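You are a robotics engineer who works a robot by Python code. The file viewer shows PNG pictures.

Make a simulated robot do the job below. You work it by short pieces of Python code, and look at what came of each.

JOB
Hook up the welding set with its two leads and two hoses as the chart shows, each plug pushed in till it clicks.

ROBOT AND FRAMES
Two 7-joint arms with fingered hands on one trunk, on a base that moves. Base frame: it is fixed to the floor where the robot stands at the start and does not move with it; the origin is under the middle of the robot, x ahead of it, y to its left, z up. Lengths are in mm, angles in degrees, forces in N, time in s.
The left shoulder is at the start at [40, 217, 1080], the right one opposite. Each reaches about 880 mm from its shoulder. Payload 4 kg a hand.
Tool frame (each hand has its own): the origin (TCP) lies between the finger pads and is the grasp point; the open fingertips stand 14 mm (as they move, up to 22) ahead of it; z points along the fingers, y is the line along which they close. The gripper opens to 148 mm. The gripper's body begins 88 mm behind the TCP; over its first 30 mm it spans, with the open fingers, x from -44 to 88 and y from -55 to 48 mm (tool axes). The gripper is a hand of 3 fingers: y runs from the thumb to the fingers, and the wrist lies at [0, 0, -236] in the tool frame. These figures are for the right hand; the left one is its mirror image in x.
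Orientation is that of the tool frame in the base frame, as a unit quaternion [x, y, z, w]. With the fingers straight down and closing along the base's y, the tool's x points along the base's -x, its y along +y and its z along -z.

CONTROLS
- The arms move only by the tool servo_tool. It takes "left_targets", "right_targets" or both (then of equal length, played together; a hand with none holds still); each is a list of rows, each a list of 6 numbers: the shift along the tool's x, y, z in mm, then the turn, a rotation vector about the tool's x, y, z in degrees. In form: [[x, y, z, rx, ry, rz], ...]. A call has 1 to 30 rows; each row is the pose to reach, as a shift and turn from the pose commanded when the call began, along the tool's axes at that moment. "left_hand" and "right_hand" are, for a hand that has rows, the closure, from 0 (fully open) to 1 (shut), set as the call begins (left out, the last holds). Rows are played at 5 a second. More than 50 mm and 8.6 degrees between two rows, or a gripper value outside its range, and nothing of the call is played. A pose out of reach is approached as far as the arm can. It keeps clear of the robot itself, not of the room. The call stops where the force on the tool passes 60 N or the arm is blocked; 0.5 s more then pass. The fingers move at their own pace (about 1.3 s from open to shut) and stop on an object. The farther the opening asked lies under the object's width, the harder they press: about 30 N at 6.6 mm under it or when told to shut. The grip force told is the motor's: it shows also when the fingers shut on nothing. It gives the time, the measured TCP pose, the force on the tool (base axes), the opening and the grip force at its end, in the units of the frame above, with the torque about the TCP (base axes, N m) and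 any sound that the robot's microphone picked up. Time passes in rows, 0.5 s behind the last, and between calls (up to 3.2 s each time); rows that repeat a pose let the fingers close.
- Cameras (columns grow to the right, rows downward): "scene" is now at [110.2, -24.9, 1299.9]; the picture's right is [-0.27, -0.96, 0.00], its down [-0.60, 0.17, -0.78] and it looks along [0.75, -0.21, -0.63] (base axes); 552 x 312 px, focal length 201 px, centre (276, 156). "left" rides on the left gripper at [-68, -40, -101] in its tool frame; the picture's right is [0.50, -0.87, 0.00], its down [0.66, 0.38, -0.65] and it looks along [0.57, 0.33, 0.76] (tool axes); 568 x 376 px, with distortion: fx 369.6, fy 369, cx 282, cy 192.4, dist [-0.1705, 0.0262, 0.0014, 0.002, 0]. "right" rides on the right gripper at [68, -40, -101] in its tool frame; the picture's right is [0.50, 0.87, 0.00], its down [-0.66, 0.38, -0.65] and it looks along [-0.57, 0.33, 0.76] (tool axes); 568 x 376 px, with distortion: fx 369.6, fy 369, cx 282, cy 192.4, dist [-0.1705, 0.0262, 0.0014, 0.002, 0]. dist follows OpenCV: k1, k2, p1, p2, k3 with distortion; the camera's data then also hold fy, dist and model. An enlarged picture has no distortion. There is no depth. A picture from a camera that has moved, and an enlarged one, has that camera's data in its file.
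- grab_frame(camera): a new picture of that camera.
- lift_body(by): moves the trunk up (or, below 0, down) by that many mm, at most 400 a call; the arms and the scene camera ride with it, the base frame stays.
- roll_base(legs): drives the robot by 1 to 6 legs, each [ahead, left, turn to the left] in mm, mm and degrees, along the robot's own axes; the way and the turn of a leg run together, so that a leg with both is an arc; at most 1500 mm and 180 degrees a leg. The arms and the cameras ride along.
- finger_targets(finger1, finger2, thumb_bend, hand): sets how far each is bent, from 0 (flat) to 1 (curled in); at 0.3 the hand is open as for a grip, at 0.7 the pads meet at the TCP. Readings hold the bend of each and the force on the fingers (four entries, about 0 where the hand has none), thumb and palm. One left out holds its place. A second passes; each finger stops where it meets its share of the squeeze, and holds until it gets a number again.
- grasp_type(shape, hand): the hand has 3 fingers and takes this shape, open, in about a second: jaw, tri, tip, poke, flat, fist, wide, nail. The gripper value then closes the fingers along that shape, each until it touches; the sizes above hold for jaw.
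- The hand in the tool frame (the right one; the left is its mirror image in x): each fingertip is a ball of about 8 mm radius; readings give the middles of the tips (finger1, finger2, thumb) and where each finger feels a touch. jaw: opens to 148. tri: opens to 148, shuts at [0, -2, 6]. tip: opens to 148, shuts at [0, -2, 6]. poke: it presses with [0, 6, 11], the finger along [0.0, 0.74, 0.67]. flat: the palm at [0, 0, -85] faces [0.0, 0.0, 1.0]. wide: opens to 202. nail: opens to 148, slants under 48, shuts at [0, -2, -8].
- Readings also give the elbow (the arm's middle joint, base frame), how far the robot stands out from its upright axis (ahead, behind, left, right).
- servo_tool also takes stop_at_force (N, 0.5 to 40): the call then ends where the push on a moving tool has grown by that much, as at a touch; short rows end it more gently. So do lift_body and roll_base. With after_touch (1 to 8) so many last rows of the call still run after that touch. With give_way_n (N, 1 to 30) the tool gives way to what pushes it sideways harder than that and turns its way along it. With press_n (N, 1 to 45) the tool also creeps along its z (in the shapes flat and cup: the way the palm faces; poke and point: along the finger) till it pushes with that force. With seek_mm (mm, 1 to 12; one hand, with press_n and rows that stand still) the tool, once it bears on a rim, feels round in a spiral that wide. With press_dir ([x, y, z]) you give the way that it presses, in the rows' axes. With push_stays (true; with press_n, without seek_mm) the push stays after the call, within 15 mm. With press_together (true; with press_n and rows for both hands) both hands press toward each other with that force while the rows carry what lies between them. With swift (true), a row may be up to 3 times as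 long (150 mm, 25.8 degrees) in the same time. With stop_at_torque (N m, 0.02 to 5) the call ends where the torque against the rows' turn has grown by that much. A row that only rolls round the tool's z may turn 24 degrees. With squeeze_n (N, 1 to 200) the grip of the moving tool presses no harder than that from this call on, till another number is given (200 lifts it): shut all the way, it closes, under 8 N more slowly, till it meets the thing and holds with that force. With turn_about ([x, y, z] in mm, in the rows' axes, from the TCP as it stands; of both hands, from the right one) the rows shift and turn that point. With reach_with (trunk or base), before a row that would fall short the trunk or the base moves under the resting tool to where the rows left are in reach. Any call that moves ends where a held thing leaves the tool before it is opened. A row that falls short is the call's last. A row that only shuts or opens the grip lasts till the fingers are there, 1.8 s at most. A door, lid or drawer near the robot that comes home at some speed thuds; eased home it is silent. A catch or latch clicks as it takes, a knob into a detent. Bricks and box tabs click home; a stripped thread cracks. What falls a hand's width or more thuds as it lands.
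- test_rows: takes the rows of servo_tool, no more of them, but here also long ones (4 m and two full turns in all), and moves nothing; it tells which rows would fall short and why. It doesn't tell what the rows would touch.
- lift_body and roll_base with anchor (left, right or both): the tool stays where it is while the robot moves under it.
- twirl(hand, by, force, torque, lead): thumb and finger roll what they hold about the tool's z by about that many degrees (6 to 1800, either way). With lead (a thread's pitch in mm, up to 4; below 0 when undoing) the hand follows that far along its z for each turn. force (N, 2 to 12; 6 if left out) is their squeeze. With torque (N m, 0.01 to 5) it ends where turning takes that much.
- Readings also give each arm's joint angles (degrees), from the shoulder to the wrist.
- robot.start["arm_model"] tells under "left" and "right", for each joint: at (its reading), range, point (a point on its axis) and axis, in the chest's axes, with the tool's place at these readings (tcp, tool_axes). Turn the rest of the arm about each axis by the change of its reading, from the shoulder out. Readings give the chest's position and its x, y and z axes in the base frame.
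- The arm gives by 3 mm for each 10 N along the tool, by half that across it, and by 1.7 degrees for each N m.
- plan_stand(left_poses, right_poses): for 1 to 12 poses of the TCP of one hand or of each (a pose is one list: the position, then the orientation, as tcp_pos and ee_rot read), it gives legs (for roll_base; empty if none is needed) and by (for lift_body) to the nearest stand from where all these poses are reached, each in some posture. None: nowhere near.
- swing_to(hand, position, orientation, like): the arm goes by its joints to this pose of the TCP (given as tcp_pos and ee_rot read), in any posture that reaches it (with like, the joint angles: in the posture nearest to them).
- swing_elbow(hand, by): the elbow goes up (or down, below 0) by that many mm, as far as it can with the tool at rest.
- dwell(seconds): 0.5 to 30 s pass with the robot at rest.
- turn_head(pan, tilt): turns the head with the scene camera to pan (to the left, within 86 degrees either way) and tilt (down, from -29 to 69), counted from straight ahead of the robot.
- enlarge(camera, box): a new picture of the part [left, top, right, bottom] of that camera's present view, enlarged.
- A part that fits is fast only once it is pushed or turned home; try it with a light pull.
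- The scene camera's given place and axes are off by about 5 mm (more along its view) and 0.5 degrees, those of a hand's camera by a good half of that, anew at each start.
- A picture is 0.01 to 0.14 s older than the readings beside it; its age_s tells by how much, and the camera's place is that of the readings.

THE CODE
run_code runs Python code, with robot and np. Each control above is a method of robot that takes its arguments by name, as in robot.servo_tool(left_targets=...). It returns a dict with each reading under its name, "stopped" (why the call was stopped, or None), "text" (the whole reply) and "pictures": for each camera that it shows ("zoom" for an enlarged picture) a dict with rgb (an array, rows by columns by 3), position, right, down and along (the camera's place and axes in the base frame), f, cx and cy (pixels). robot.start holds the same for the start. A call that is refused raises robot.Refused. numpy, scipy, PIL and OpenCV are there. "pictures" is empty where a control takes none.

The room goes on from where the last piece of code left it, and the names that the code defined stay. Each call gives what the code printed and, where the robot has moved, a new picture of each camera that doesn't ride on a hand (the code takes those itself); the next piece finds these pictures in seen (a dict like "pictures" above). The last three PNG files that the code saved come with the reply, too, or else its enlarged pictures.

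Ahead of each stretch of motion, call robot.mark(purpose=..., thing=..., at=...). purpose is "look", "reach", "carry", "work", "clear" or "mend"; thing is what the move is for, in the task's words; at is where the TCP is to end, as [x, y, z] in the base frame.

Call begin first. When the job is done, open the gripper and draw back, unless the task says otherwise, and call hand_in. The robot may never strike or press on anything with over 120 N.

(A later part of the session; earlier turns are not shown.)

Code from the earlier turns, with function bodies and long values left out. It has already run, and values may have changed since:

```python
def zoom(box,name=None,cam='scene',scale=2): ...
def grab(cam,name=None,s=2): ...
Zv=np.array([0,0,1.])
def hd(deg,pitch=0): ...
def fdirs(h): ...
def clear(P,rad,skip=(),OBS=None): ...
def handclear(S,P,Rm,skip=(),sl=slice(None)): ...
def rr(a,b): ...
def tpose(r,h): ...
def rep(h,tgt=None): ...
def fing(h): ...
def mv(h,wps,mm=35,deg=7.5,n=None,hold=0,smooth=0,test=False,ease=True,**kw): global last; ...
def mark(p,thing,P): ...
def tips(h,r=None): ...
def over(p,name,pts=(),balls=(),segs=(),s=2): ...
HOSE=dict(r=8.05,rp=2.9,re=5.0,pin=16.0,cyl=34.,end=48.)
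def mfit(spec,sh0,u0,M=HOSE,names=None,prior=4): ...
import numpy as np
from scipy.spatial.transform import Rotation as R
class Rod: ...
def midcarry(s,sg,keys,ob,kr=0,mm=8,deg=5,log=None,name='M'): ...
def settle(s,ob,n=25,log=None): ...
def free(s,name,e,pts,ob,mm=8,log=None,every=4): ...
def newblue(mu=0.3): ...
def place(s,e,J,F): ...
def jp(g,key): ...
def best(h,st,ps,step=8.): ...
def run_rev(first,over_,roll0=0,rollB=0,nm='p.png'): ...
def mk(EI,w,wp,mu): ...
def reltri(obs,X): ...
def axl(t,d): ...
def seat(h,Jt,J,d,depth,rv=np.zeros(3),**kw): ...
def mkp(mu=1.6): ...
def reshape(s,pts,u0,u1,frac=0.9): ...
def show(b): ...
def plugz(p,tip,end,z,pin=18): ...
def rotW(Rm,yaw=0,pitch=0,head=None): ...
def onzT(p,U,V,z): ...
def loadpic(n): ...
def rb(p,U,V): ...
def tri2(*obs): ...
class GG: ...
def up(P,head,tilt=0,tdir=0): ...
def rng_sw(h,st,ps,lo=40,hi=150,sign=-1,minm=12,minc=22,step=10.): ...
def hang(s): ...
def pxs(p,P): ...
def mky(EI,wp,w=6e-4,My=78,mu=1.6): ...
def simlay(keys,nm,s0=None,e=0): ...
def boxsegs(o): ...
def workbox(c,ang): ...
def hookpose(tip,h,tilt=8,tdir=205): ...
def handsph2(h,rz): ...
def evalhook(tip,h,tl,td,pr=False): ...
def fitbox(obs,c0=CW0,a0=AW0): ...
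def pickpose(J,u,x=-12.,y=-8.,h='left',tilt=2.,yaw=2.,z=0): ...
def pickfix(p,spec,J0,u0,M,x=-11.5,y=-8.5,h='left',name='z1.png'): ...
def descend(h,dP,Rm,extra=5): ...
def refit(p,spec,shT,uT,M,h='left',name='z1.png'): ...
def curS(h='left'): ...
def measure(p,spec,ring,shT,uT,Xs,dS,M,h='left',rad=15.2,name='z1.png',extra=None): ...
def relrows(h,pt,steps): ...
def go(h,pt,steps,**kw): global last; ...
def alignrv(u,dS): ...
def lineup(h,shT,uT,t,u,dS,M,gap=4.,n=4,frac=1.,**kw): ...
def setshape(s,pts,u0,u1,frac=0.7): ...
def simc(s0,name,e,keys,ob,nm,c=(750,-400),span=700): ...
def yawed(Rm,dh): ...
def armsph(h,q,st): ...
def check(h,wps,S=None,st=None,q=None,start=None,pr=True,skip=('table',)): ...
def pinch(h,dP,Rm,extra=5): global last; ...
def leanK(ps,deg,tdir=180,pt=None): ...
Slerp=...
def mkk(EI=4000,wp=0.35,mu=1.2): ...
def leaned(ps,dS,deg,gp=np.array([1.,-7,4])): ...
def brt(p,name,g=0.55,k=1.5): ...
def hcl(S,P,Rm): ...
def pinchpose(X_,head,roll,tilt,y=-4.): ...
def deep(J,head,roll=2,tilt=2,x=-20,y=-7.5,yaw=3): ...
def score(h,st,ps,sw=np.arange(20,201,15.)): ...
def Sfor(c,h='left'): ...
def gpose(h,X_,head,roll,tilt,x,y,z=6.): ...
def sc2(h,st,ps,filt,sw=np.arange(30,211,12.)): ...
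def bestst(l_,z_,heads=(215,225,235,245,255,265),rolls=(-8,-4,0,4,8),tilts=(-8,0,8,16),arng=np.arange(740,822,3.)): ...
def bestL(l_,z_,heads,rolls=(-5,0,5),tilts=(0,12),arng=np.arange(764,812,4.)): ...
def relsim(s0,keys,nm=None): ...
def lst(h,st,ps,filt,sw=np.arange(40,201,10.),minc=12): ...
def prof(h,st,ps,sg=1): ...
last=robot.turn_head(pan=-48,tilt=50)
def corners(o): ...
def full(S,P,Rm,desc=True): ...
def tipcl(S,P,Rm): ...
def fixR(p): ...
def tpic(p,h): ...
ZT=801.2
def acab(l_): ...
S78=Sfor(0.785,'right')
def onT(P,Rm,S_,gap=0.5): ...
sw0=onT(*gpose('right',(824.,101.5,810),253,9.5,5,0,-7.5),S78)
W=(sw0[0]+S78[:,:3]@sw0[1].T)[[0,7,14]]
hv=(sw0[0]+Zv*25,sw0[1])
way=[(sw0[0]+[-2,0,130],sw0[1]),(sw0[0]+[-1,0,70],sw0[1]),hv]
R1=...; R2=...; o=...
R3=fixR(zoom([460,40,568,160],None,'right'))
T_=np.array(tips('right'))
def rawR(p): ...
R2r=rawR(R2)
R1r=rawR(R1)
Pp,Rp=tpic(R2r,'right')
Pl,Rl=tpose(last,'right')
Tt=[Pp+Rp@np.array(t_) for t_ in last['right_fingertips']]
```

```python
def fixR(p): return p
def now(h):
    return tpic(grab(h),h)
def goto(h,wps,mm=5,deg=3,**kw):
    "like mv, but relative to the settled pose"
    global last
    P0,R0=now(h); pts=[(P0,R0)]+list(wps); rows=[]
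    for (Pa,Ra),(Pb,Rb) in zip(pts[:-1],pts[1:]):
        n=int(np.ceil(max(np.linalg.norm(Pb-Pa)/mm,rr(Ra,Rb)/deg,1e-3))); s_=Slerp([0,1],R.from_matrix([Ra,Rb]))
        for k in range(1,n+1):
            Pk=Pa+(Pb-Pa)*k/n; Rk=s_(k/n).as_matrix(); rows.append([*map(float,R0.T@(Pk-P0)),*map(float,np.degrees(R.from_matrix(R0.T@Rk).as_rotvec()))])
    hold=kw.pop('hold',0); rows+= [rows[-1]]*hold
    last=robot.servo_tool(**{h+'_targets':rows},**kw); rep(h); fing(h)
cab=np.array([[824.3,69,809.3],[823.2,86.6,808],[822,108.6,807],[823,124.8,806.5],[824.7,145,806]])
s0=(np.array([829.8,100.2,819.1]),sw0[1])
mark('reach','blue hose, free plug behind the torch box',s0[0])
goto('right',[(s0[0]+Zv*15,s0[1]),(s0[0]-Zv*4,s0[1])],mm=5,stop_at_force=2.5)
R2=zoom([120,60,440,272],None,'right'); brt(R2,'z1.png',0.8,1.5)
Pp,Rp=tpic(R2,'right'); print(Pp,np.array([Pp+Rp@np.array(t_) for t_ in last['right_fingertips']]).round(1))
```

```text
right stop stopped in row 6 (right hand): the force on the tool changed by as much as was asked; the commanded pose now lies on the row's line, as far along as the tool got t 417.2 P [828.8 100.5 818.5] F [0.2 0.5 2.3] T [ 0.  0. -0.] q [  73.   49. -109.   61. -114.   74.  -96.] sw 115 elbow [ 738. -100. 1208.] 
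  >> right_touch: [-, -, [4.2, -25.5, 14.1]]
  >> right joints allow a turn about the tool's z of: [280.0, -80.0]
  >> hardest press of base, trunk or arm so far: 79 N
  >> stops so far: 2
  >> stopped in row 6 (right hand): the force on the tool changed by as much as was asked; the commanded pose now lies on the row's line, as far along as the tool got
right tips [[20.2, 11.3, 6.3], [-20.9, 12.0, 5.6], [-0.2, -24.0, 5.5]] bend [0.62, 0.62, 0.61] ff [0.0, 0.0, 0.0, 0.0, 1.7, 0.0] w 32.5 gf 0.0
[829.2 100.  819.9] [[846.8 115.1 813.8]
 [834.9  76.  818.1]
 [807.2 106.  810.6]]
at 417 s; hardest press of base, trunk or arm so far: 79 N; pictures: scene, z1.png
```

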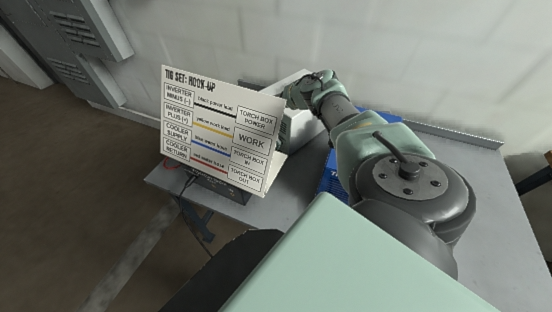

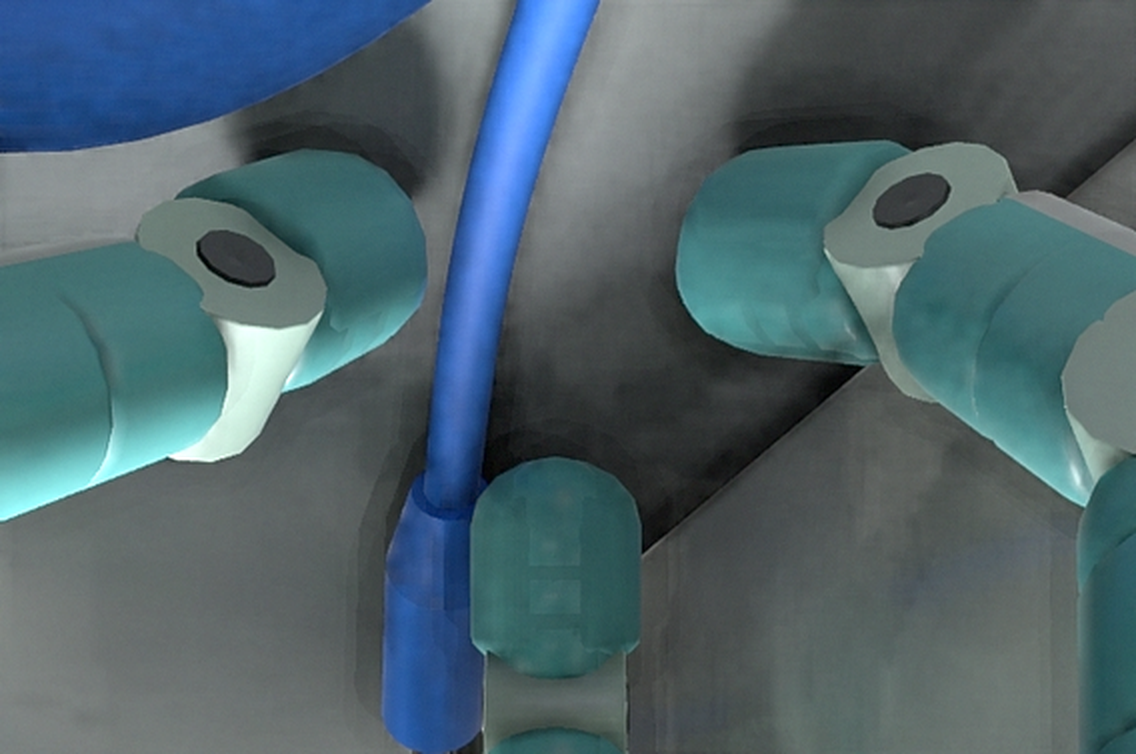

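```python
ZT=802.3
swp=[onT(*gpose('right',(a_,l_,810),h_,r_,t_,0,-8.),S78,0.7) for a_,l_,h_,r_,t_ in [(820,100,252,5.5,4),(814,97,250,3,3),(809.5,88,248,2,3),(806.5,78,246,2,4)]]
for ps in swp:
    W=(ps[0]+S78[:,:3]@ps[1].T)[[0,7,14]]; print(ps[0].round(1),full(S78,*ps,desc=False),(W[:,2]-ZT).round(1))
o=check('right',swp,S=S78)
if o['err']<1 and o['arm'][0]>12 and o['hand'][0]>2.5:
    mark('reach','blue hose: shift its plug off the cooler and reach its neck',swp[-1][0])
    goto('right',swp,mm=4,deg=2.5,stop_at_force=4)
    R2=zoom([120,80,440,292],None,'right'); brt(R2,'z1.png',0.8,1.5)
    Pp,Rp=tpic(R2,'right'); print(Pp,np.array([Pp+Rp@np.array(t_) for t_ in last['right_fingertips']]).round(1))
```

```text
[827.2  98.1 818.8] ((4.4, 'cooler', 11), np.float64(9.1), np.float64(13.7)) [10.7 13.6  8.7]
[821.3  94.7 817.8] ((7.8, 'cooler', 11), np.float64(15.9), np.float64(20.4)) [ 9.5 11.7  8.7]
[816.8  85.4 817.4] ((6.0, 'torch', 18), np.float64(26.9), np.float64(31.6)) [ 8.8 11.1  8.7]
[813.8  75.2 817.6] ((4.4, 'torch', 18), np.float64(37.7), np.float64(40.5)) [ 8.7 11.6  8.9]
check {'err': 0.3, 'arm': (13.7, 'cooler', 12, 3), 'hand': (4.4, 'cooler', 11, 0), 'marg': 40} [  70.   54. -105.   64. -108.   71.  -94.] sw 114
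right stop None t 419.9 P [813.7  74.  816.6] F [-0.2  0.9  1.7] T [-0.1 -0.1 -0. ] q [  70.   55. -105.   66. -109.   71.  -92.] sw 113 elbow [ 751. -140. 1208.] 
  >> right joints allow a turn about the tool's z of: [270.0, -80.0]
  >> hardest press of base, trunk or arm so far: 79 N
  >> stops so far: 2
right tips [[20.2, 11.3, 6.3], [-20.1, 11.6, 6.4], [-0.2, -23.6, 5.2]] bend [0.62, 0.62, 0.61] ff [0.0, 0.2, 0.0, 0.0, 0.0, 0.6] w 33.3 gf 0.1
[814.4  74.  817.1] [[833.1  87.3 809.9]
 [816.7  50.5 812.6]
 [792.9  83.1 811.1]]
at 420 s; hardest press of base, trunk or arm so far: 79 N; pictures: scene, z1.png
```

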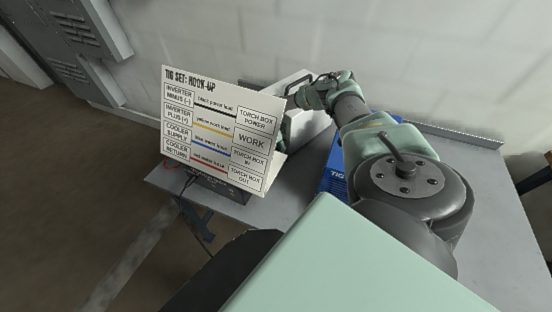

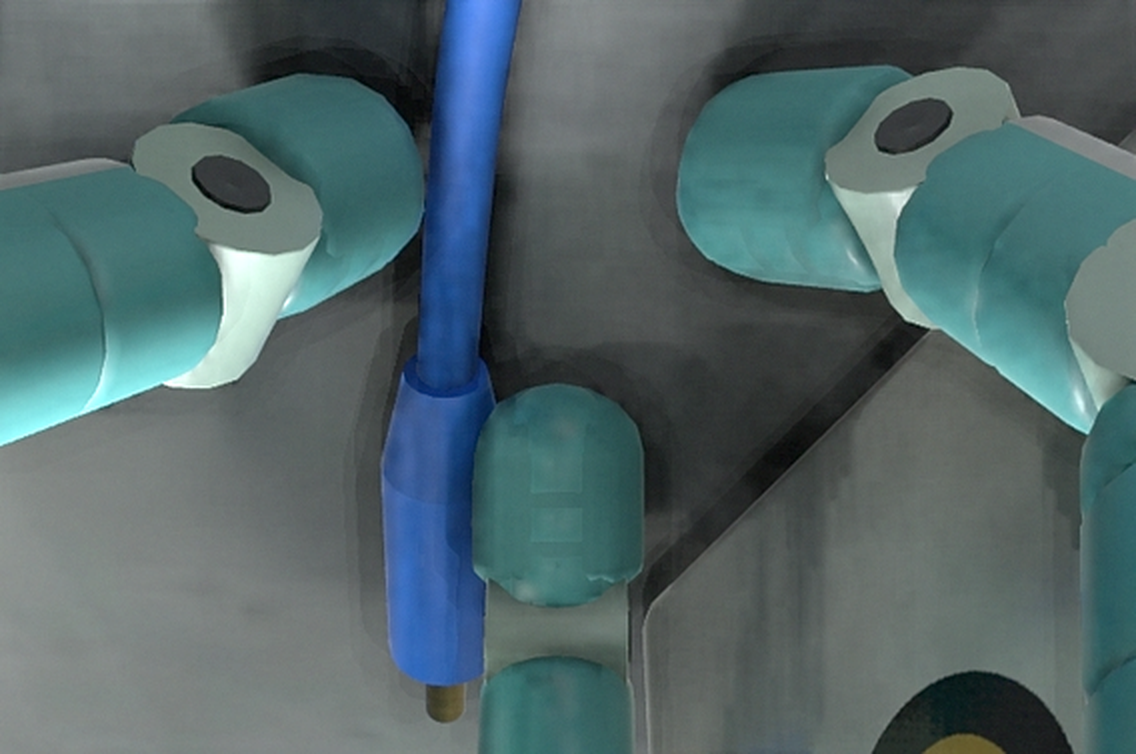

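```python
spec=dict(ring=[(386,480),(410,495),(440,501),(465,500)],sh=[(393,665),(410,680),(440,685),(470,683)],side=[(383,490),(386,570),(390,650)],pin=[(426,690),(427,708),(465,690),(464,708)],tiprim=[(445,723)],rear=[(404,375),(420,393),(445,399),(470,392),(486,366)])
sh,uB=mfit([(R2,spec)],np.array([803,10,810.]),hd(270),M=HOSE,names=['z1.png']); JB=sh-48*uB; print(JB,Rp.T@(JB-Pp),Rp.T@uB)
print('cable',[(onzT(R2,U,V,z_).round(1)) for U,V,z_ in [(450,330,809),(460,180,808.3),(483,5,807.5)]])
R1=grab('right'); brt(R1,'z2.png',0.8,1.3)
```

```text
fit res [0.1, 0.2, 0.3, 0.2, 0.3, 0.3, 0.1, 0.2, 0.1, 0.1, 0.2, 0.0, 0.1, 0.0, 0.1, 0.3, 0.0, 0.2, 0.3, 0.0, 0.0] sd [0.1 1.8 1.1 0.  0. ]
sh [804.5   6.5 810.7] (271.9, 7.2) moved [ 1.5 -3.5  0.7]
[803.   54.1 804.7] [-22.   -2.7  13.9] [-0.9  0.4 -0. ]
cable [array([803.5,  64.5, 809. ]), array([804. ,  84.1, 808.3]), array([805.4, 102.7, 807.5])]
at 420 s; hardest press of base, trunk or arm so far: 79 N; pictures: z1.png, z2.png
```

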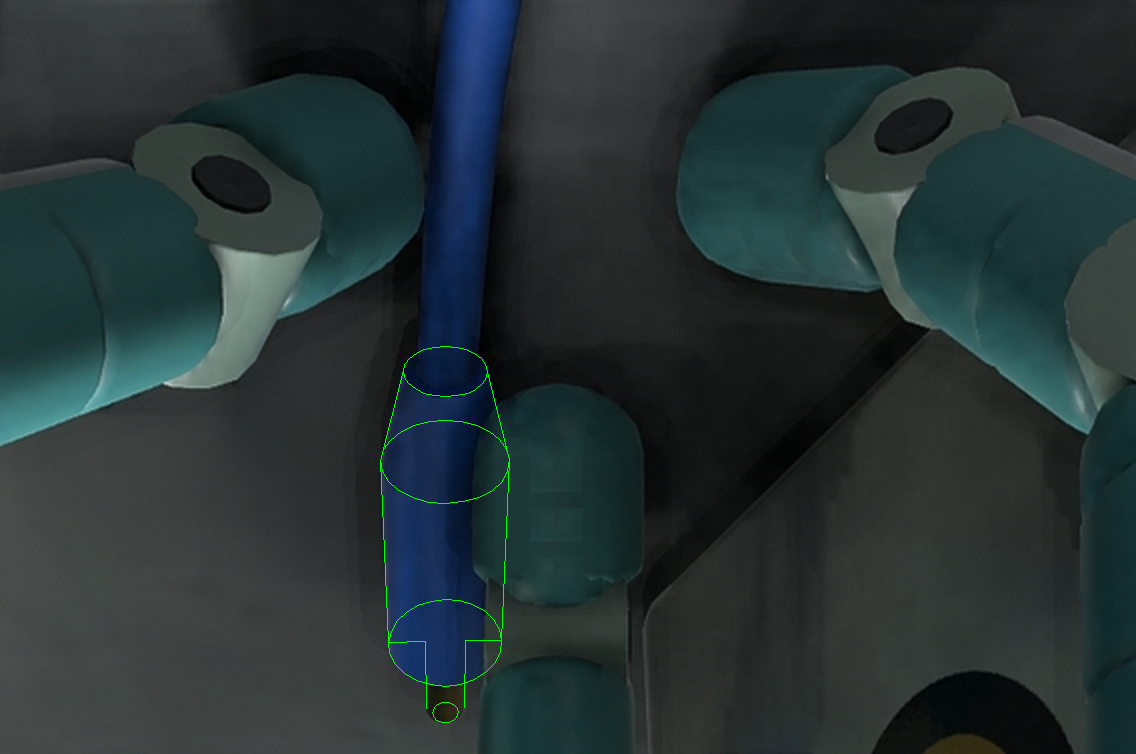

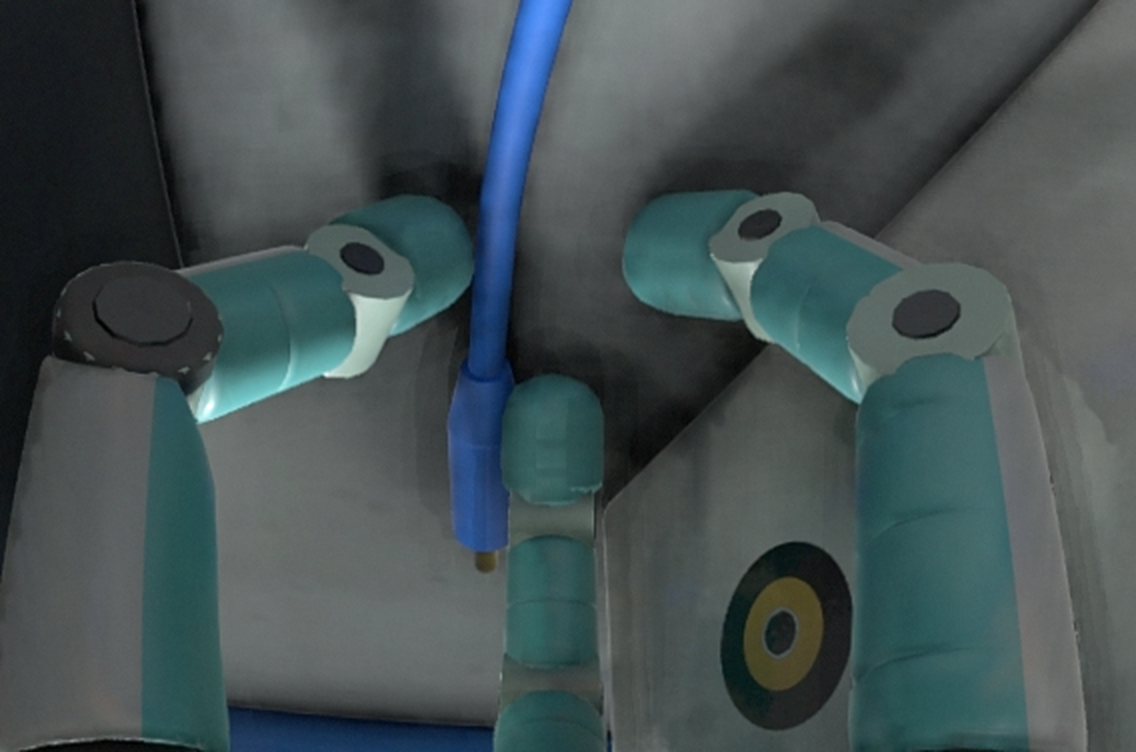

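```python
SR1=Sfor(0.97,'right')
def hc_(v): return handclear(SR1,*gpose('right',v[:3],*v[3:],0,-7,4),skip=('table',))
nom=[(805,88,830,246,1,4),(802,90,880,244,2,5),(797,78,925,240,3,6),(790,50,942,238,3,6),(779,15,944,236,3,3),(777,-20,940,230,0,0),(775,-60,925,224,0,0),(735,-88,885,215,0,0),(660,-98,862,210,0,0),(590,-125,862,210,0,0),(530,-160,870,212,0,0)]
from scipy.optimize import minimize as _mn
opt=[]
for v in nom:
    v=np.array(v,float); sc=np.array([8,5,4,6,3,4.])
    f=lambda x:-min(hc_(v+x*sc)[0],24)+1.2*(x@x)
    r_=_mn(f,np.zeros(6),method='Nelder-Mead',options=dict(maxfev=500,initial_simplex=np.vstack([np.zeros(6),np.eye(6)*0.7]))); w=(v+r_.x*sc).round(0); opt.append(w); print(w,hc_(v),hc_(w))
EW=[gpose('right',w[:3],*w[3:],0,-7,4) for w in opt]
for n in (7,8,9): check('right',EW[:n],S=SR1)
```

```text
[806.  90. 830. 244.   2.   5.] (9.8, 'torch', 18) (11.0, 'torch', 18)
[807.  90. 880. 241.   3.   5.] (7.0, 'torch', 18) (11.9, 'cooler', 26)
[795.  79. 927. 241.   4.   6.] (18.2, 'cooler', 26) (21.9, 'torch', 17)
[785.  53. 942. 241.   4.   7.] (12.8, 'cooler', 4) (21.1, 'ribR', 18)
[772.  17. 946. 241.   4.   2.] (8.0, 'cooler', 4) (18.7, 'chartbase', 16)
[774. -25. 941. 221.  -0.  -2.] (8.6, 'cooler', 4) (21.8, 'cooler', 4)
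[777. -61. 926. 224.  -0.  -0.] (21.9, 'chartbase', 17) (23.2, 'cooler', 32)
[735. -83. 885. 213.   1.   1.] (10.6, 'inverter', 11) (17.1, 'chartbase', 18)
[648. -90. 861. 200.   2.   0.] (2.0, 'inverter', 11) (20.5, 'inverter', 11)
[ 582. -121.  861.  215.    2.   -0.] (10.1, 'inverter', 21) (23.7, 'inverter', 4)
[ 530. -160.  870.  212.    0.    0.] (50.6, 'inverter', 4) (50.6, 'inverter', 4)
check {'err': 0.3, 'arm': (19.9, 'cooler', 12, 0), 'hand': (5.1, 'cooler', 4, 18), 'marg': 36} [  84.   86. -109.  108. -121.   79.  -62.] sw 108
check {'err': 0.3, 'arm': (19.9, 'cooler', 12, 0), 'hand': (5.1, 'cooler', 4, 18), 'marg': 29} [  79.   85. -113.  115. -126.   72.  -39.] sw 114
check {'err': 0.3, 'arm': (19.9, 'cooler', 12, 0), 'hand': (5.1, 'cooler', 4, 18), 'marg': 16} [  72.   79. -116.  128. -142.   73.   -1.] sw 118
at 420 s; hardest press of base, trunk or arm so far: 79 N; pictures: none, as the robot has not moved
```

```python
opt=np.array([(806,90,830,244,2,5),(807,90,880,241,3,5),(797,80,927,241,4,6),(785,52,944,240,4,6),(772,20,948,236,3,2),(768,-5,948,230,1,-1),(771,-30,944,224,0,-2),(777,-62,927,221,0,0),(735,-83,885,212,1,1),(690,-86,868,205,1,0),(648,-90,862,203,2,0)],float)
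def pathc(O_,i0,i1,n=4):
    return np.array([hc_(O_[i]+(O_[i+1]-O_[i])*k/n)[0] for i in range(i0,i1) for k in range(n)]+[hc_(O_[i1])[0]])
sc=np.array([8,6,4,6,3,4.]); O0=opt.copy()
for rep_ in range(2):
    for i in range(1,len(opt)-1):
        def f(x):
            O_=opt.copy(); O_[i]=O0[i]+x*sc; c=pathc(O_,i-1,i+1); return (np.clip(20-c,0,None)**2).mean()+0.8*(x@x)+0.5*(((O_[i,3:]-(O_[i-1,3:]+O_[i+1,3:])/2)/sc[3:])**2).sum()
        x0=(opt[i]-O0[i])/sc; r_=_mn(f,x0,method='Nelder-Mead',options=dict(maxfev=160,initial_simplex=np.vstack([x0,x0+np.eye(6)*0.5]))); opt[i]=O0[i]+r_.x*sc
print(opt.round(0)); print(pathc(opt,0,len(opt)-1).round(0))
EW=[gpose('right',w[:3],*w[3:],0,-7,4) for w in opt]
for n in (8,9,11): check('right',EW[:n],S=SR1)
```

```text
[[806.  90. 830. 244.   2.   5.]
 [813. 104. 882. 239.   6.   8.]
 [800.  84. 930. 240.   4.   7.]
 [790.  50. 945. 246.   3.   4.]
 [771.  17. 949. 243.   2.   1.]
 [757.  -6. 952. 234.   0.  -0.]
 [770. -32. 945. 225.  -0.  -2.]
 [777. -73. 928. 224.  -1.  -2.]
 [734. -82. 886. 215.   1.   0.]
 [688. -82. 868. 205.   2.  -0.]
 [648. -90. 862. 203.   2.   0.]]
[11. 13. 14. 16. 16. 15. 15. 18. 20. 19. 19. 19. 18. 19. 17. 18. 20. 19. 18. 18. 17. 18. 19. 20. 21. 21. 25. 28. 23. 21. 18. 16. 17. 18. 18. 20. 19. 19. 17.
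 16. 18.]
check {'err': 0.3, 'arm': (16.7, 'board', 12, 17), 'hand': (8.1, 'cooler', 26, 0), 'marg': 33} [  85.   89. -110.  111. -122.   76.  -61.] sw 108
check {'err': 0.3, 'arm': (16.7, 'board', 12, 17), 'hand': (8.1, 'cooler', 26, 0), 'marg': 28} [  80.   86. -114.  116. -127.   71.  -39.] sw 114
check {'err': 0.3, 'arm': (16.7, 'board', 12, 17), 'hand': (8.1, 'cooler', 26, 0), 'marg': 16} [  73.   79. -117.  128. -142.   73.   -4.] sw 118
at 420 s; hardest press of base, trunk or arm so far: 79 N; pictures: none, as the robot has not moved
```

```python
opt[1]=(808,92,880,241,3,5); opt[2]=(798,79,929,241,4,6); opt[3]=(788,50,945,243,3,4); opt[5]=(762,-6,952,234,0,0)
EW=[gpose('right',w[:3],*w[3:],0,-7,4) for w in opt]; print(pathc(opt,0,len(opt)-1).round(0))
mark('reach','blue hose just behind its free plug',Pp)
goto('right',[(Pp-Zv*1.0+np.array([-0.7,0,0]),R.from_rotvec(np.cross(Zv,hd(246))*np.radians(1.0)).as_matrix()@Rp)],hold=5,right_hand=1.0,squeeze_n=30)
R2=zoom([150,80,410,252],None,'right'); brt(R2,'z1.png',0.8,1.5)
R1=grab('right'); brt(R1,'z2.png',0.8,1.3)
```

```text
[11. 12. 12. 12. 12. 11. 12. 16. 20. 19. 19. 19. 18. 18. 16. 18. 20. 18. 16. 14. 15. 14. 16. 21. 21. 21. 25. 28. 23. 21. 18. 16. 17. 18. 18. 20. 19. 19. 17.
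 16. 18.]
right stop None t 421.7 P [813.5  74.8 815.9] F [-1.9 -0.   5.4] T [0. 0. 0.] q [  70.   56. -105.   68. -109.   70.  -91.] sw 113 elbow [ 750. -143. 1207.] 
  >> left_mean force: [-0.3, 0.01, -0.17]
  >> right_mean force: [-0.66, 0.9, 2.51]
  >> right_touch: [-, -, [4.3, -15.0, 15.9]]
  >> right joints allow a turn about the tool's z of: [270.0, -80.0]
  >> hardest press of base, trunk or arm so far: 79 N
  >> stops so far: 2
right tips [[4.1, 1.9, 7.3], [-9.6, 7.6, 7.8], [0.1, -13.0, 6.8]] bend [0.71, 0.67, 0.69] ff [0.1, 0.0, 0.0, 0.0, 1.9, 0.3] w 0.0 gf 4.7
at 422 s; hardest press of base, trunk or arm so far: 79 N; pictures: scene, z1.png, z2.png
```

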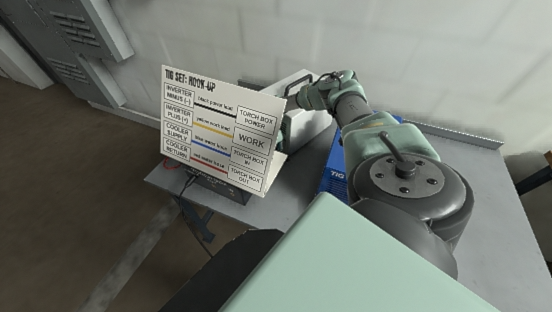

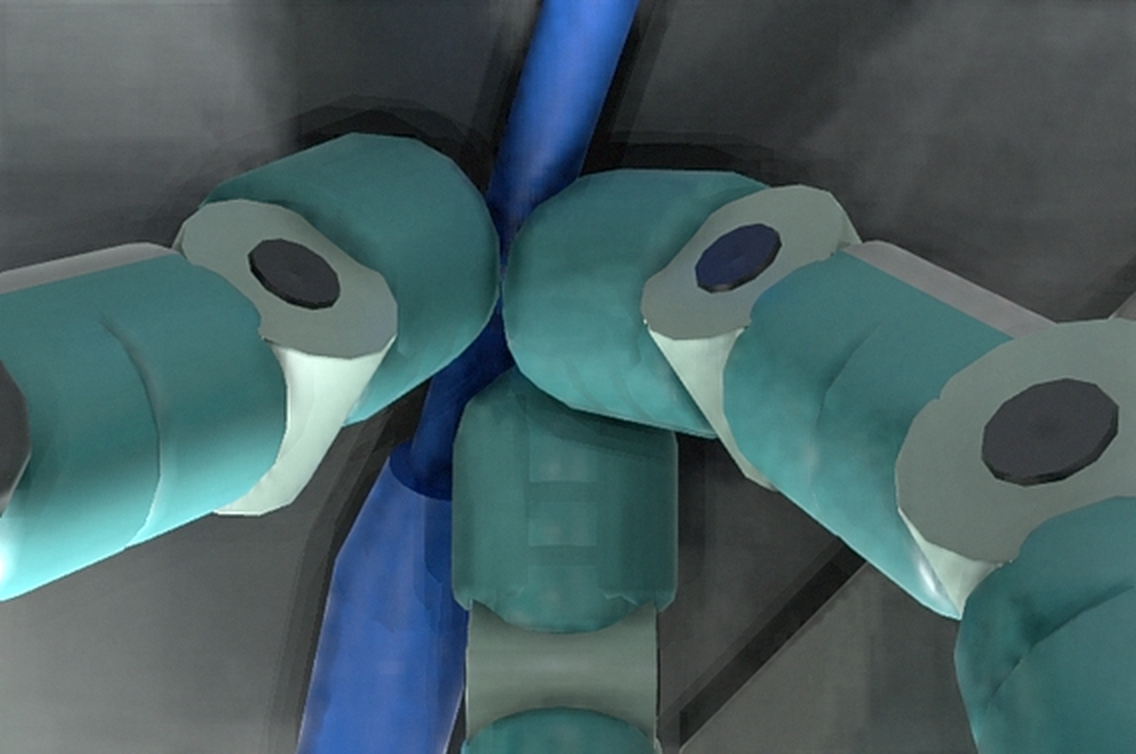

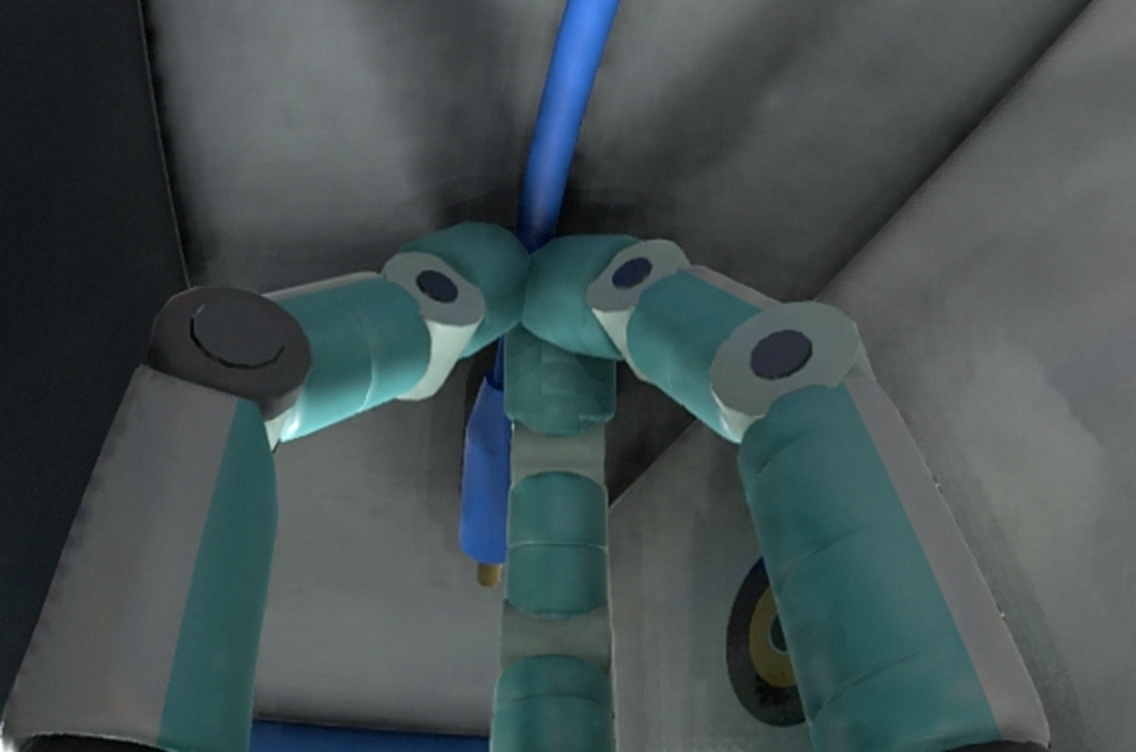

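```python
def plugmodel(J,head):
    u=hd(head); ss=np.linspace(-40,48,23); return np.array(J,float)+ss[:,None]*u, np.interp(ss,[-1,0,14,48],[3.8,5,8,8])
SS={cl:Sfor(cl,'right') for cl in (0.72,0.75,0.78)}
def bestgrip(J,head,fs=(-9,),heads=(246,250,254,258,262),top=1):
    pp,pr=plugmodel(J,head); b=[]
    for cl,S_ in SS.items():
        for hh in heads:
            for roll,tilt in ((0,3),(3,3),(3,7),(6,5)):
                for f in fs:
                    for y in (-15,-13,-11,-9,-7,-5):
                        P,Rm=onT(*gpose('right',J,hh,roll,tilt,f,y-f*np.tan(np.radians(head-hh))*-1),S_,0.3); W=(P+S_[:,:3]@Rm.T)[[0,7,14]]
                        tc=(np.linalg.norm(W[:,None,:2]-pp[None,:,:2],axis=2)-8-pr).min()
                        if tc<0.5: continue
                        c,da,ds=full(S_,P,Rm,desc=False); b.append((round(float(min(c[0],da)),1),cl,hh,roll,tilt,f,y,c[1:],round(float(tc),1)))
    b.sort(key=lambda x:-x[0]); return b[:top]
for head in (262,270):
    for l_ in (80,92,104):
        r_=max([(bestgrip((a_,l_,810.3),head) or [(-99,)])[0]+(a_,) for a_ in (802,806,810,814)],key=lambda x:x[0]); print(head,l_,r_)
```

```text
262 80 (3.1, 0.72, 246, 3, 7, -9, -11, ('cooler', 26), 1.5, 806)
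262 92 (5.1, 0.72, 246, 6, 5, -9, -13, ('cooler', 4), 0.8, 810)
262 104 (7.3, 0.72, 246, 6, 5, -9, -11, ('torch', 18), 1.2, 814)
270 80 (1.1, 0.72, 250, 6, 5, -9, -13, ('cooler', 11), 0.6, 806)
270 92 (3.3, 0.72, 250, 3, 7, -9, -13, ('cooler', 11), 0.7, 806)
270 104 (5.1, 0.72, 250, 6, 5, -9, -13, ('torch', 18), 0.6, 810)
at 422 s; hardest press of base, trunk or arm so far: 79 N; pictures: none, as the robot has not moved
```

```python
Pp,Rp=now('right'); S_=curS('right').copy(); S_[[4,11,18],3]+=2
way=[(Pp+np.array([2.5,22,-0.8]),yawed(Rp,2)),(Pp+np.array([1.5,47,-0.8]),yawed(Rp,3))]
for ps in way: print(ps[0].round(1),full(S_,*ps,desc=False))
o=check('right',way,S=S_)
if o['err']<1 and o['arm'][0]>12 and o['hand'][0]>2.5:
    mark('mend','blue hose: slide its plug back to where the hand fits',way[-1][0])
    goto('right',way,mm=5,stop_at_force=12)
    R2=zoom([150,80,410,252],None,'right'); brt(R2,'z1.png',0.8,1.5)
    R1=grab('right'); brt(R1,'z2.png',0.8,1.3); print(now('right')[0])
```

```text
[816.8  96.9 816.5] ((11.3, 'cooler', 26), np.float64(35.6), np.float64(22.0))
[815.8 121.9 816.5] ((12.1, 'torch', 18), np.float64(16.1), np.float64(0.2))
check {'err': 0.0, 'arm': (14.6, 'cooler', 12, 0), 'hand': (8.0, 'cooler', 26, 0), 'marg': 42} [  70.   46. -104.   52. -105.   73. -102.] sw 112
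right stop None t 425.0 P [813.8 119.4 816.4] F [ 0.9 -2.9  4.8] T [-0.   0.1 -0. ] q [  70.   48. -104.   56. -106.   72.  -99.] sw 112 elbow [ 734. -100. 1196.] 
  >> right_touch: [-, -, [5.0, -12.8, 14.3]]
  >> right joints allow a turn about the tool's z of: [280.0, -70.0]
  >> hardest press of base, trunk or arm so far: 79 N
  >> stops so far: 2
right tips [[4.5, -0.1, 4.8], [-1.7, 3.9, 4.5], [-0.2, -11.7, 6.1]] bend [0.72, 0.72, 0.68] ff [0.1, 0.0, 0.0, 0.0, 1.9, 0.0] w 0.0 gf 29.9
[814.8 119.3 817.2]
at 425 s; hardest press of base, trunk or arm so far: 79 N; pictures: scene, z1.png, z2.png
```

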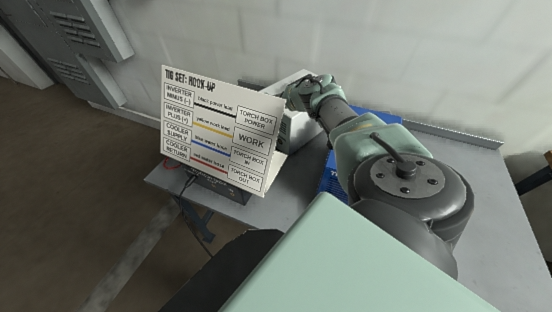

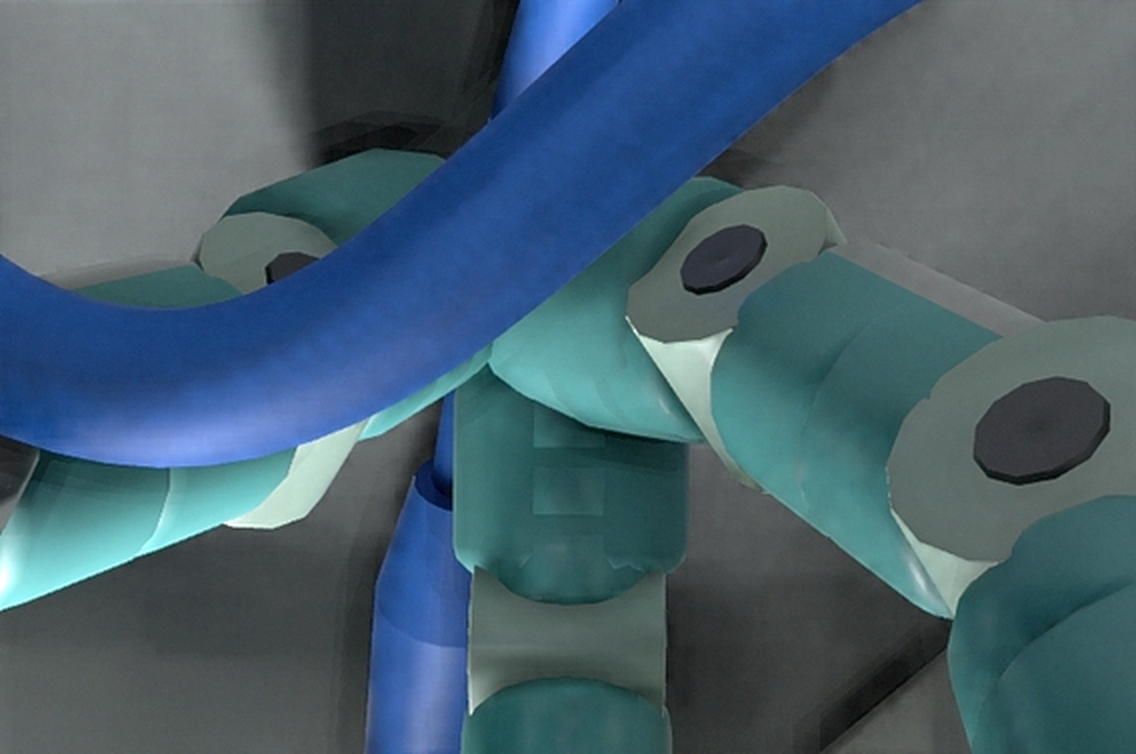

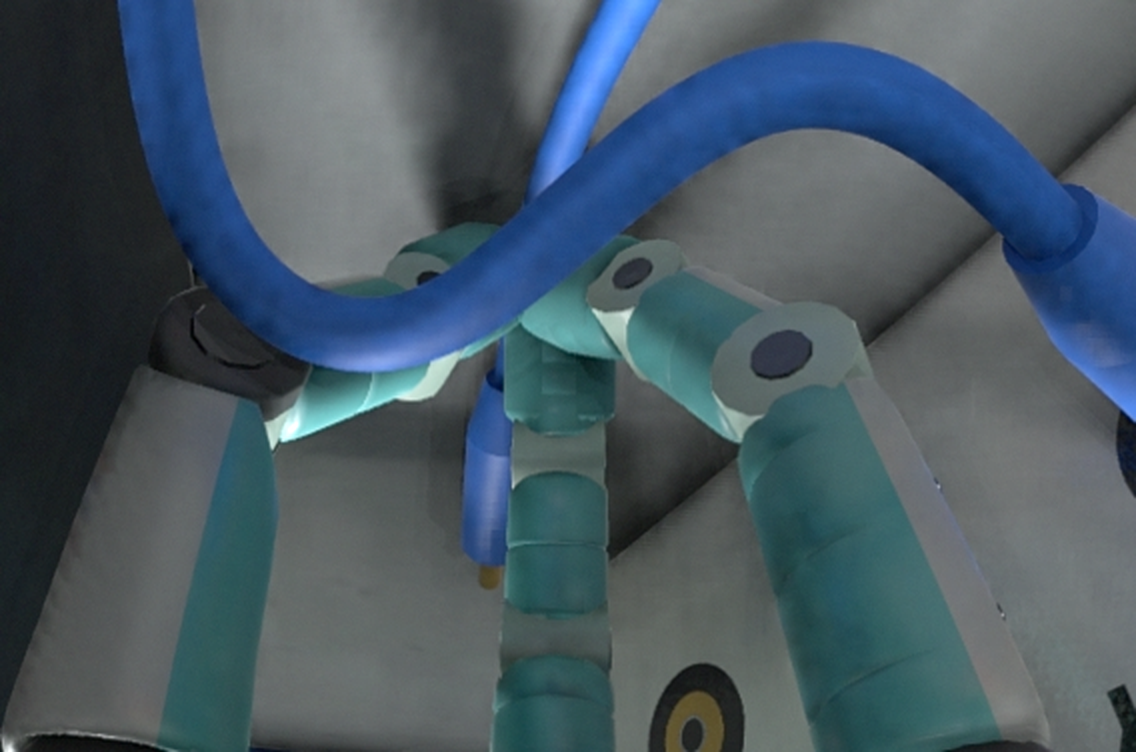

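```python
Pp,Rp=now('right')
way=[(Pp+np.array([0,-0.5,4]),Rp),(Pp+np.array([0,-5,14]),Rp),(Pp+np.array([1,-16,24]),Rp)]
o=check('right',way,S=Sfor(0.9,'right'))
if o['err']<1 and o['arm'][0]>12 and o['hand'][0]>2.5:
    mark('reach','blue hose, free plug',way[-1][0])
    goto('right',way,mm=7,right_hand=0.88)
    R2=zoom([130,80,420,272],None,'right'); brt(R2,'z1.png',0.8,1.5); print(now('right')[0])
```

```text
check {'err': 0.1, 'arm': (20.0, 'board', 7, 0), 'hand': (6.9, 'torch', 18, 0), 'marg': 42} [  73.   52. -105.   62. -108.   74.  -98.] sw 112
right stop None t 426.8 P [816.2 104.9 837.5] F [ 0.3 -0.5  0.4] T [-0.  0.  0.] q [  73.   52. -105.   63. -108.   74.  -97.] sw 112 elbow [ 747. -121. 1215.] 
  >> right joints allow a turn about the tool's z of: [280.0, -70.0]
  >> hardest press of base, trunk or arm so far: 79 N
  >> stops so far: 2
right tips [[14.7, 9.1, 6.2], [-15.8, 9.2, 5.9], [0.2, -17.0, 6.5]] bend [0.65, 0.65, 0.65] ff [0.0, 0.0, 0.0, 0.0, 0.0, 0.0] w 18.7 gf 0.0
[816.2 103.7 838.3]
at 427 s; hardest press of base, trunk or arm so far: 79 N; pictures: scene, z1.png
```

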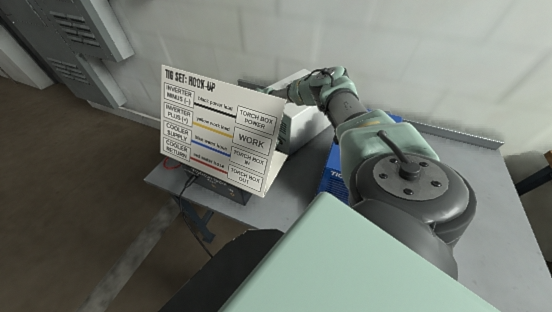

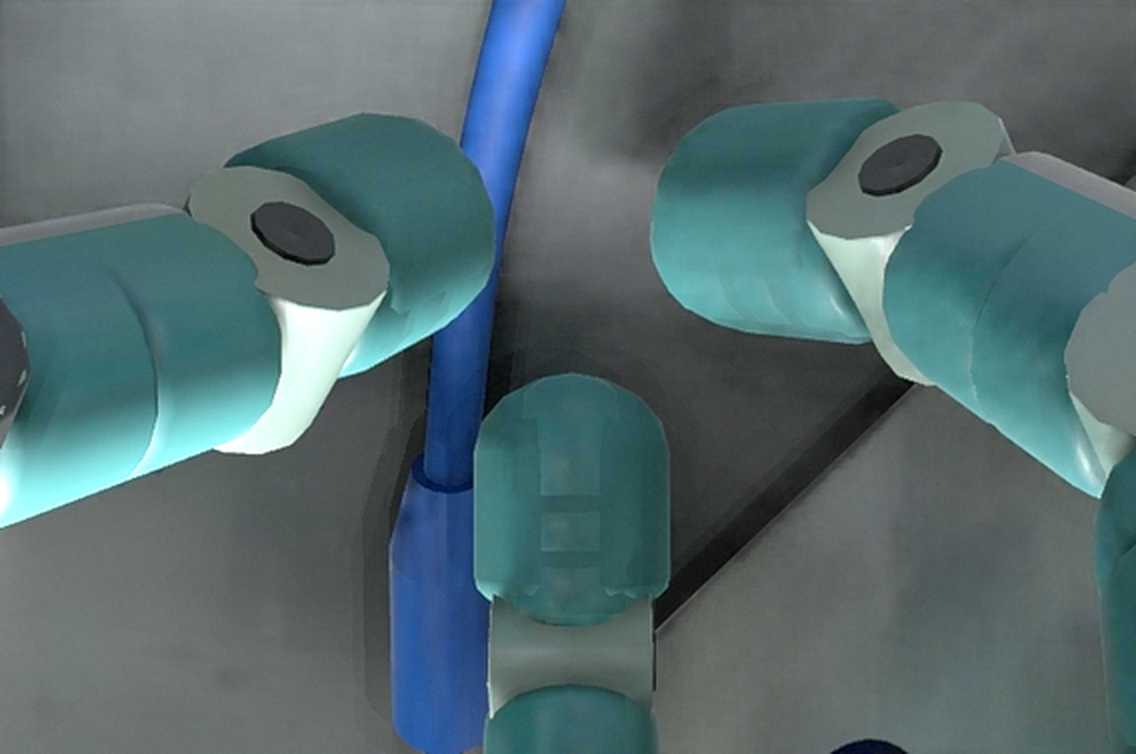

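```python
R1=grab('right'); brt(R1,'z1.png',0.8,1.3)
print([onzT(R2,U,V,z_).round(1) for U,V,z_ in [(445,473,810.3),(458,360,809),(495,160,807.5),(528,3,806.5),(440,735,810.3)]])
```

```text
[array([806. ,  58.3, 810.3]), array([806.1,  76.4, 809. ]), array([807.7, 103.7, 807.5]), array([809.2, 121.4, 806.5]), array([809.5,  -0.1, 810.3])]
at 427 s; hardest press of base, trunk or arm so far: 79 N; pictures: z1.png
```

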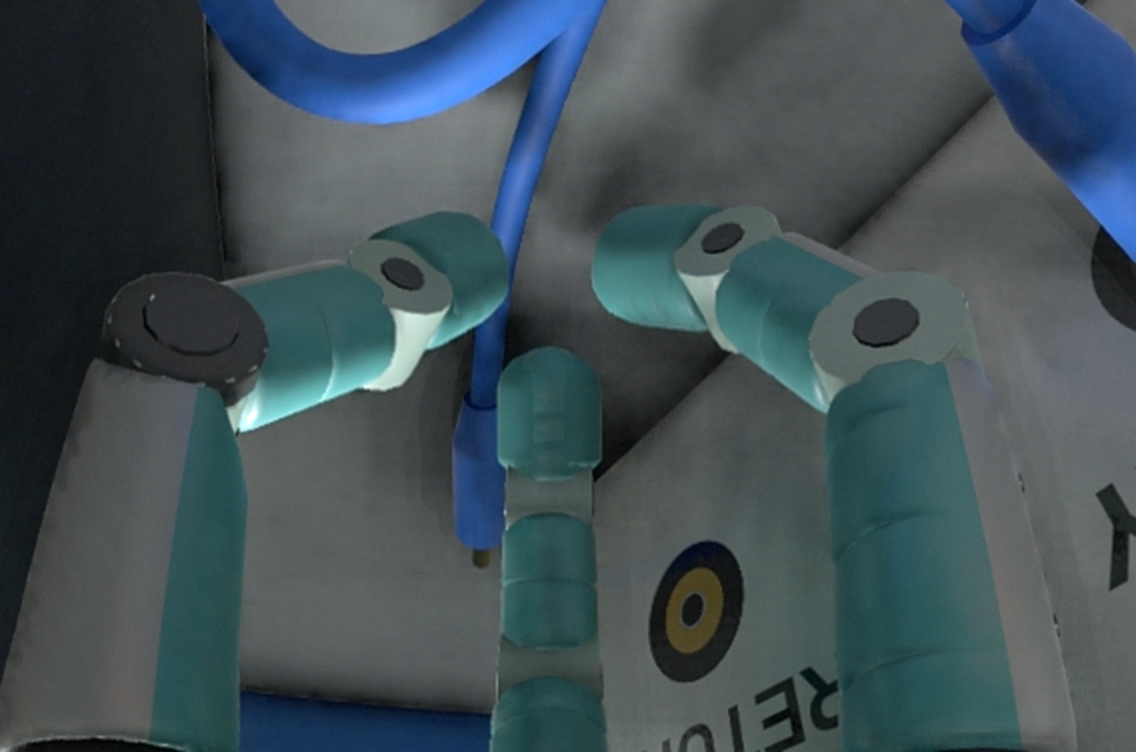

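```python
def Sas(rf,rt,h='right'):
    S_=handsph2(h,{k:(r_,6.) for k,r_ in zip(fdirs(h),(rf,rf,rt))}).copy(); S_[[4,11,18],3]+=2; return S_
SA=Sas(12,29); print(SA[[0,7,14,4,11,18]].round(0))
def ev(x,l_,S_=SA,y=-10.5):
    a_,hh,roll,tilt=x; P,Rm=onT(*gpose('right',(a_,l_,810),hh,roll,tilt,0,y),S_,0.2); W=P+S_[:,:3]@Rm.T
    return clear(W,S_[:,3],skip=('table',)),P,Rm,W
for l_ in (52,44,36,28):
    for tilt in (5,-10,-20,-28):
        best=None
        for h0_ in (248,262,276):
            f=lambda x:-ev((x[0],x[1],np.clip(x[2],-6,6),tilt),l_)[0][0]+0.15*abs(x[2])+0.02*abs(x[1]-270)
            r_=_mn(f,[795,h0_,0],method='Nelder-Mead',options=dict(maxfev=120,initial_simplex=np.array([[795,h0_,0],[785,h0_,0],[795,h0_+7,0],[795,h0_,3]],float)))
            if best is None or r_.fun<best.fun: best=r_
        x=best.x; c,P,Rm,W=ev((x[0],x[1],np.clip(x[2],-6,6),tilt),l_); print(l_,tilt,x.round(0),c,(W[[0,7,14],2]-ZT).round(1))
```

```text
[[ 10.   6.   6.   8.]
 [-10.   6.   6.   8.]
 [  0. -29.   6.   8.]
 [ 36.  21. -38.  12.]
 [-36.  21. -38.  12.]
 [  0. -58. -41.  12.]]
52 5 [806. 248.   6.] (1.0, 'cooler', 26) [10.9 12.7  8.2]
52 -10 [786. 266.   0.] (-0.4, 'chartbase', 32) [11.8  8.2 10. ]
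52 -20 [773. 274.  -2.] (3.5, 'chartbase', 32) [15.3  8.2 13.1]
52 -28 [790. 261.   2.] (5.9, 'cooler', 26) [17.9  8.2 11.7]
44 5 [798. 236.   4.] (0.2, 'cooler', 26) [ 9.8 11.6  8.2]
44 -10 [783. 260.  -1.] (3.0, 'cooler', 26) [11.8  8.2 10.4]
44 -20 [791. 255.   2.] (5.8, 'cooler', 26) [15.3  8.2 10.3]
44 -28 [785. 263.   0.] (9.1, 'cooler', 21) [18.   8.2 13.1]
36 5 [791. 264.   0.] (1.3, 'torch', 32) [ 8.2 10.   9.1]
36 -10 [788. 253.   3.] (4.1, 'cooler', 26) [11.8  8.2  8.3]
36 -20 [795. 254.   4.] (8.3, 'cooler', 26) [15.3  8.2  9.4]
36 -28 [781. 266.  -1.] (8.7, 'cooler', 21) [18.   8.2 13.6]
28 5 [781. 256.  -0.] (4.1, 'cooler', 26) [ 8.2 10.   9.2]
28 -10 [790. 246.   2.] (6.2, 'cooler', 21) [11.8  8.2  9. ]
28 -20 [785. 263.  -0.] (7.0, 'cooler', 21) [15.3  8.2 11.8]
28 -28 [774. 272.  -3.] (9.2, 'cooler', 21) [17.9  8.2 14.7]
at 427 s; hardest press of base, trunk or arm so far: 79 N; pictures: none, as the robot has not moved
```

```python
R3=zoom([200,170,320,300],None,'right'); brt(R3,'z1.png',0.8,1.6)
JB=np.array([806.,59,810.3]); pp,pr=plugmodel(JB,273.3)
def evp(x,S_,l_):
    a_,hh,roll,tilt=x; P,Rm=onT(*gpose('right',(a_,l_,810),hh,roll,tilt,0,-10.5),S_,0.5); W=P+S_[:,:3]@Rm.T; T3_=W[[0,7,14]]
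    tc=(np.linalg.norm(T3_[:,None,:2]-pp[None,:,:2],axis=2)-8-pr).min(1)
    return clear(W,S_[:,3],skip=('table',)),tc,P,Rm,T3_
for rt in (29,32):
  S_=Sas(12,rt)
  for l_ in (42,36,30):
    for tilt in (-20,-28):
        def f(x):
            c,tc,P,Rm,T3_=evp((*x,tilt),S_,l_); return -c[0]+4*np.clip(0.8-tc,0,None).sum()+2*max(0,T3_[1,2]-ZT-12.5)
        best=min([_mn(f,x0,method='Nelder-Mead',options=dict(maxfev=150,initial_simplex=np.vstack([x0,np.array(x0)+np.diag([3,6,4.])]))) for x0 in ([807,255,8],[807,268,6])],key=lambda r:r.fun)
        c,tc,P,Rm,T3_=evp((*best.x,tilt),S_,l_); print(rt,l_,tilt,best.x.round(1),c,tc.round(1),(T3_[:,2]-ZT).round(1))
```

```text
29 42 -20 [808.2 266.2  11.4] (-4.4, 'cooler', 26) [2.4 0.8 0.8] [18.9 12.   8.5]
29 42 -28 [808.2 264.9  10.4] (-0.7, 'cooler', 9) [2.3 0.8 0.8] [19.6 10.   8.5]
29 36 -20 [808.5 266.5  10.8] (-2.9, 'cooler', 9) [1.8 0.8 0.9] [18.5 11.5  8.5]
29 36 -28 [808.4 265.   11.4] (-2.8, 'cooler', 9) [1.5 0.8 0.8] [20.2 10.6  8.5]
29 30 -20 [809.  265.7   8.7] (-1.6, 'cooler', 9) [2.3 0.8 0.8] [17.3 10.3  8.5]
29 30 -28 [808.9 264.5  10.3] (-0.7, 'cooler', 9) [1.9 0.8 0.8] [19.5  9.9  8.5]
32 42 -20 [810.7 255.5  11.6] (1.1, 'cooler', 26) [5.7 0.8 0.8] [19.6 12.7  8.5]
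32 42 -28 [810.6 254.1  11. ] (1.0, 'cooler', 9) [5.2 0.8 0.8] [20.5 10.9  8.5]
32 36 -20 [810.7 256.4  11.2] (-0.1, 'cooler', 9) [5.1 0.8 0.8] [19.3 12.4  8.5]
32 36 -28 [810.6 255.4  11.9] (0.4, 'cooler', 9) [4.5 0.8 0.8] [21.1 11.6  8.5]
32 30 -20 [811.  257.1  10.7] (0.2, 'cooler', 8) [5.  0.8 1. ] [19.  12.1  8.5]
32 30 -28 [810.9 255.8  11.7] (0.4, 'cooler', 8) [4.4 0.8 0.9] [21.  11.4  8.5]
at 427 s; hardest press of base, trunk or arm so far: 79 N; pictures: z1.png
```

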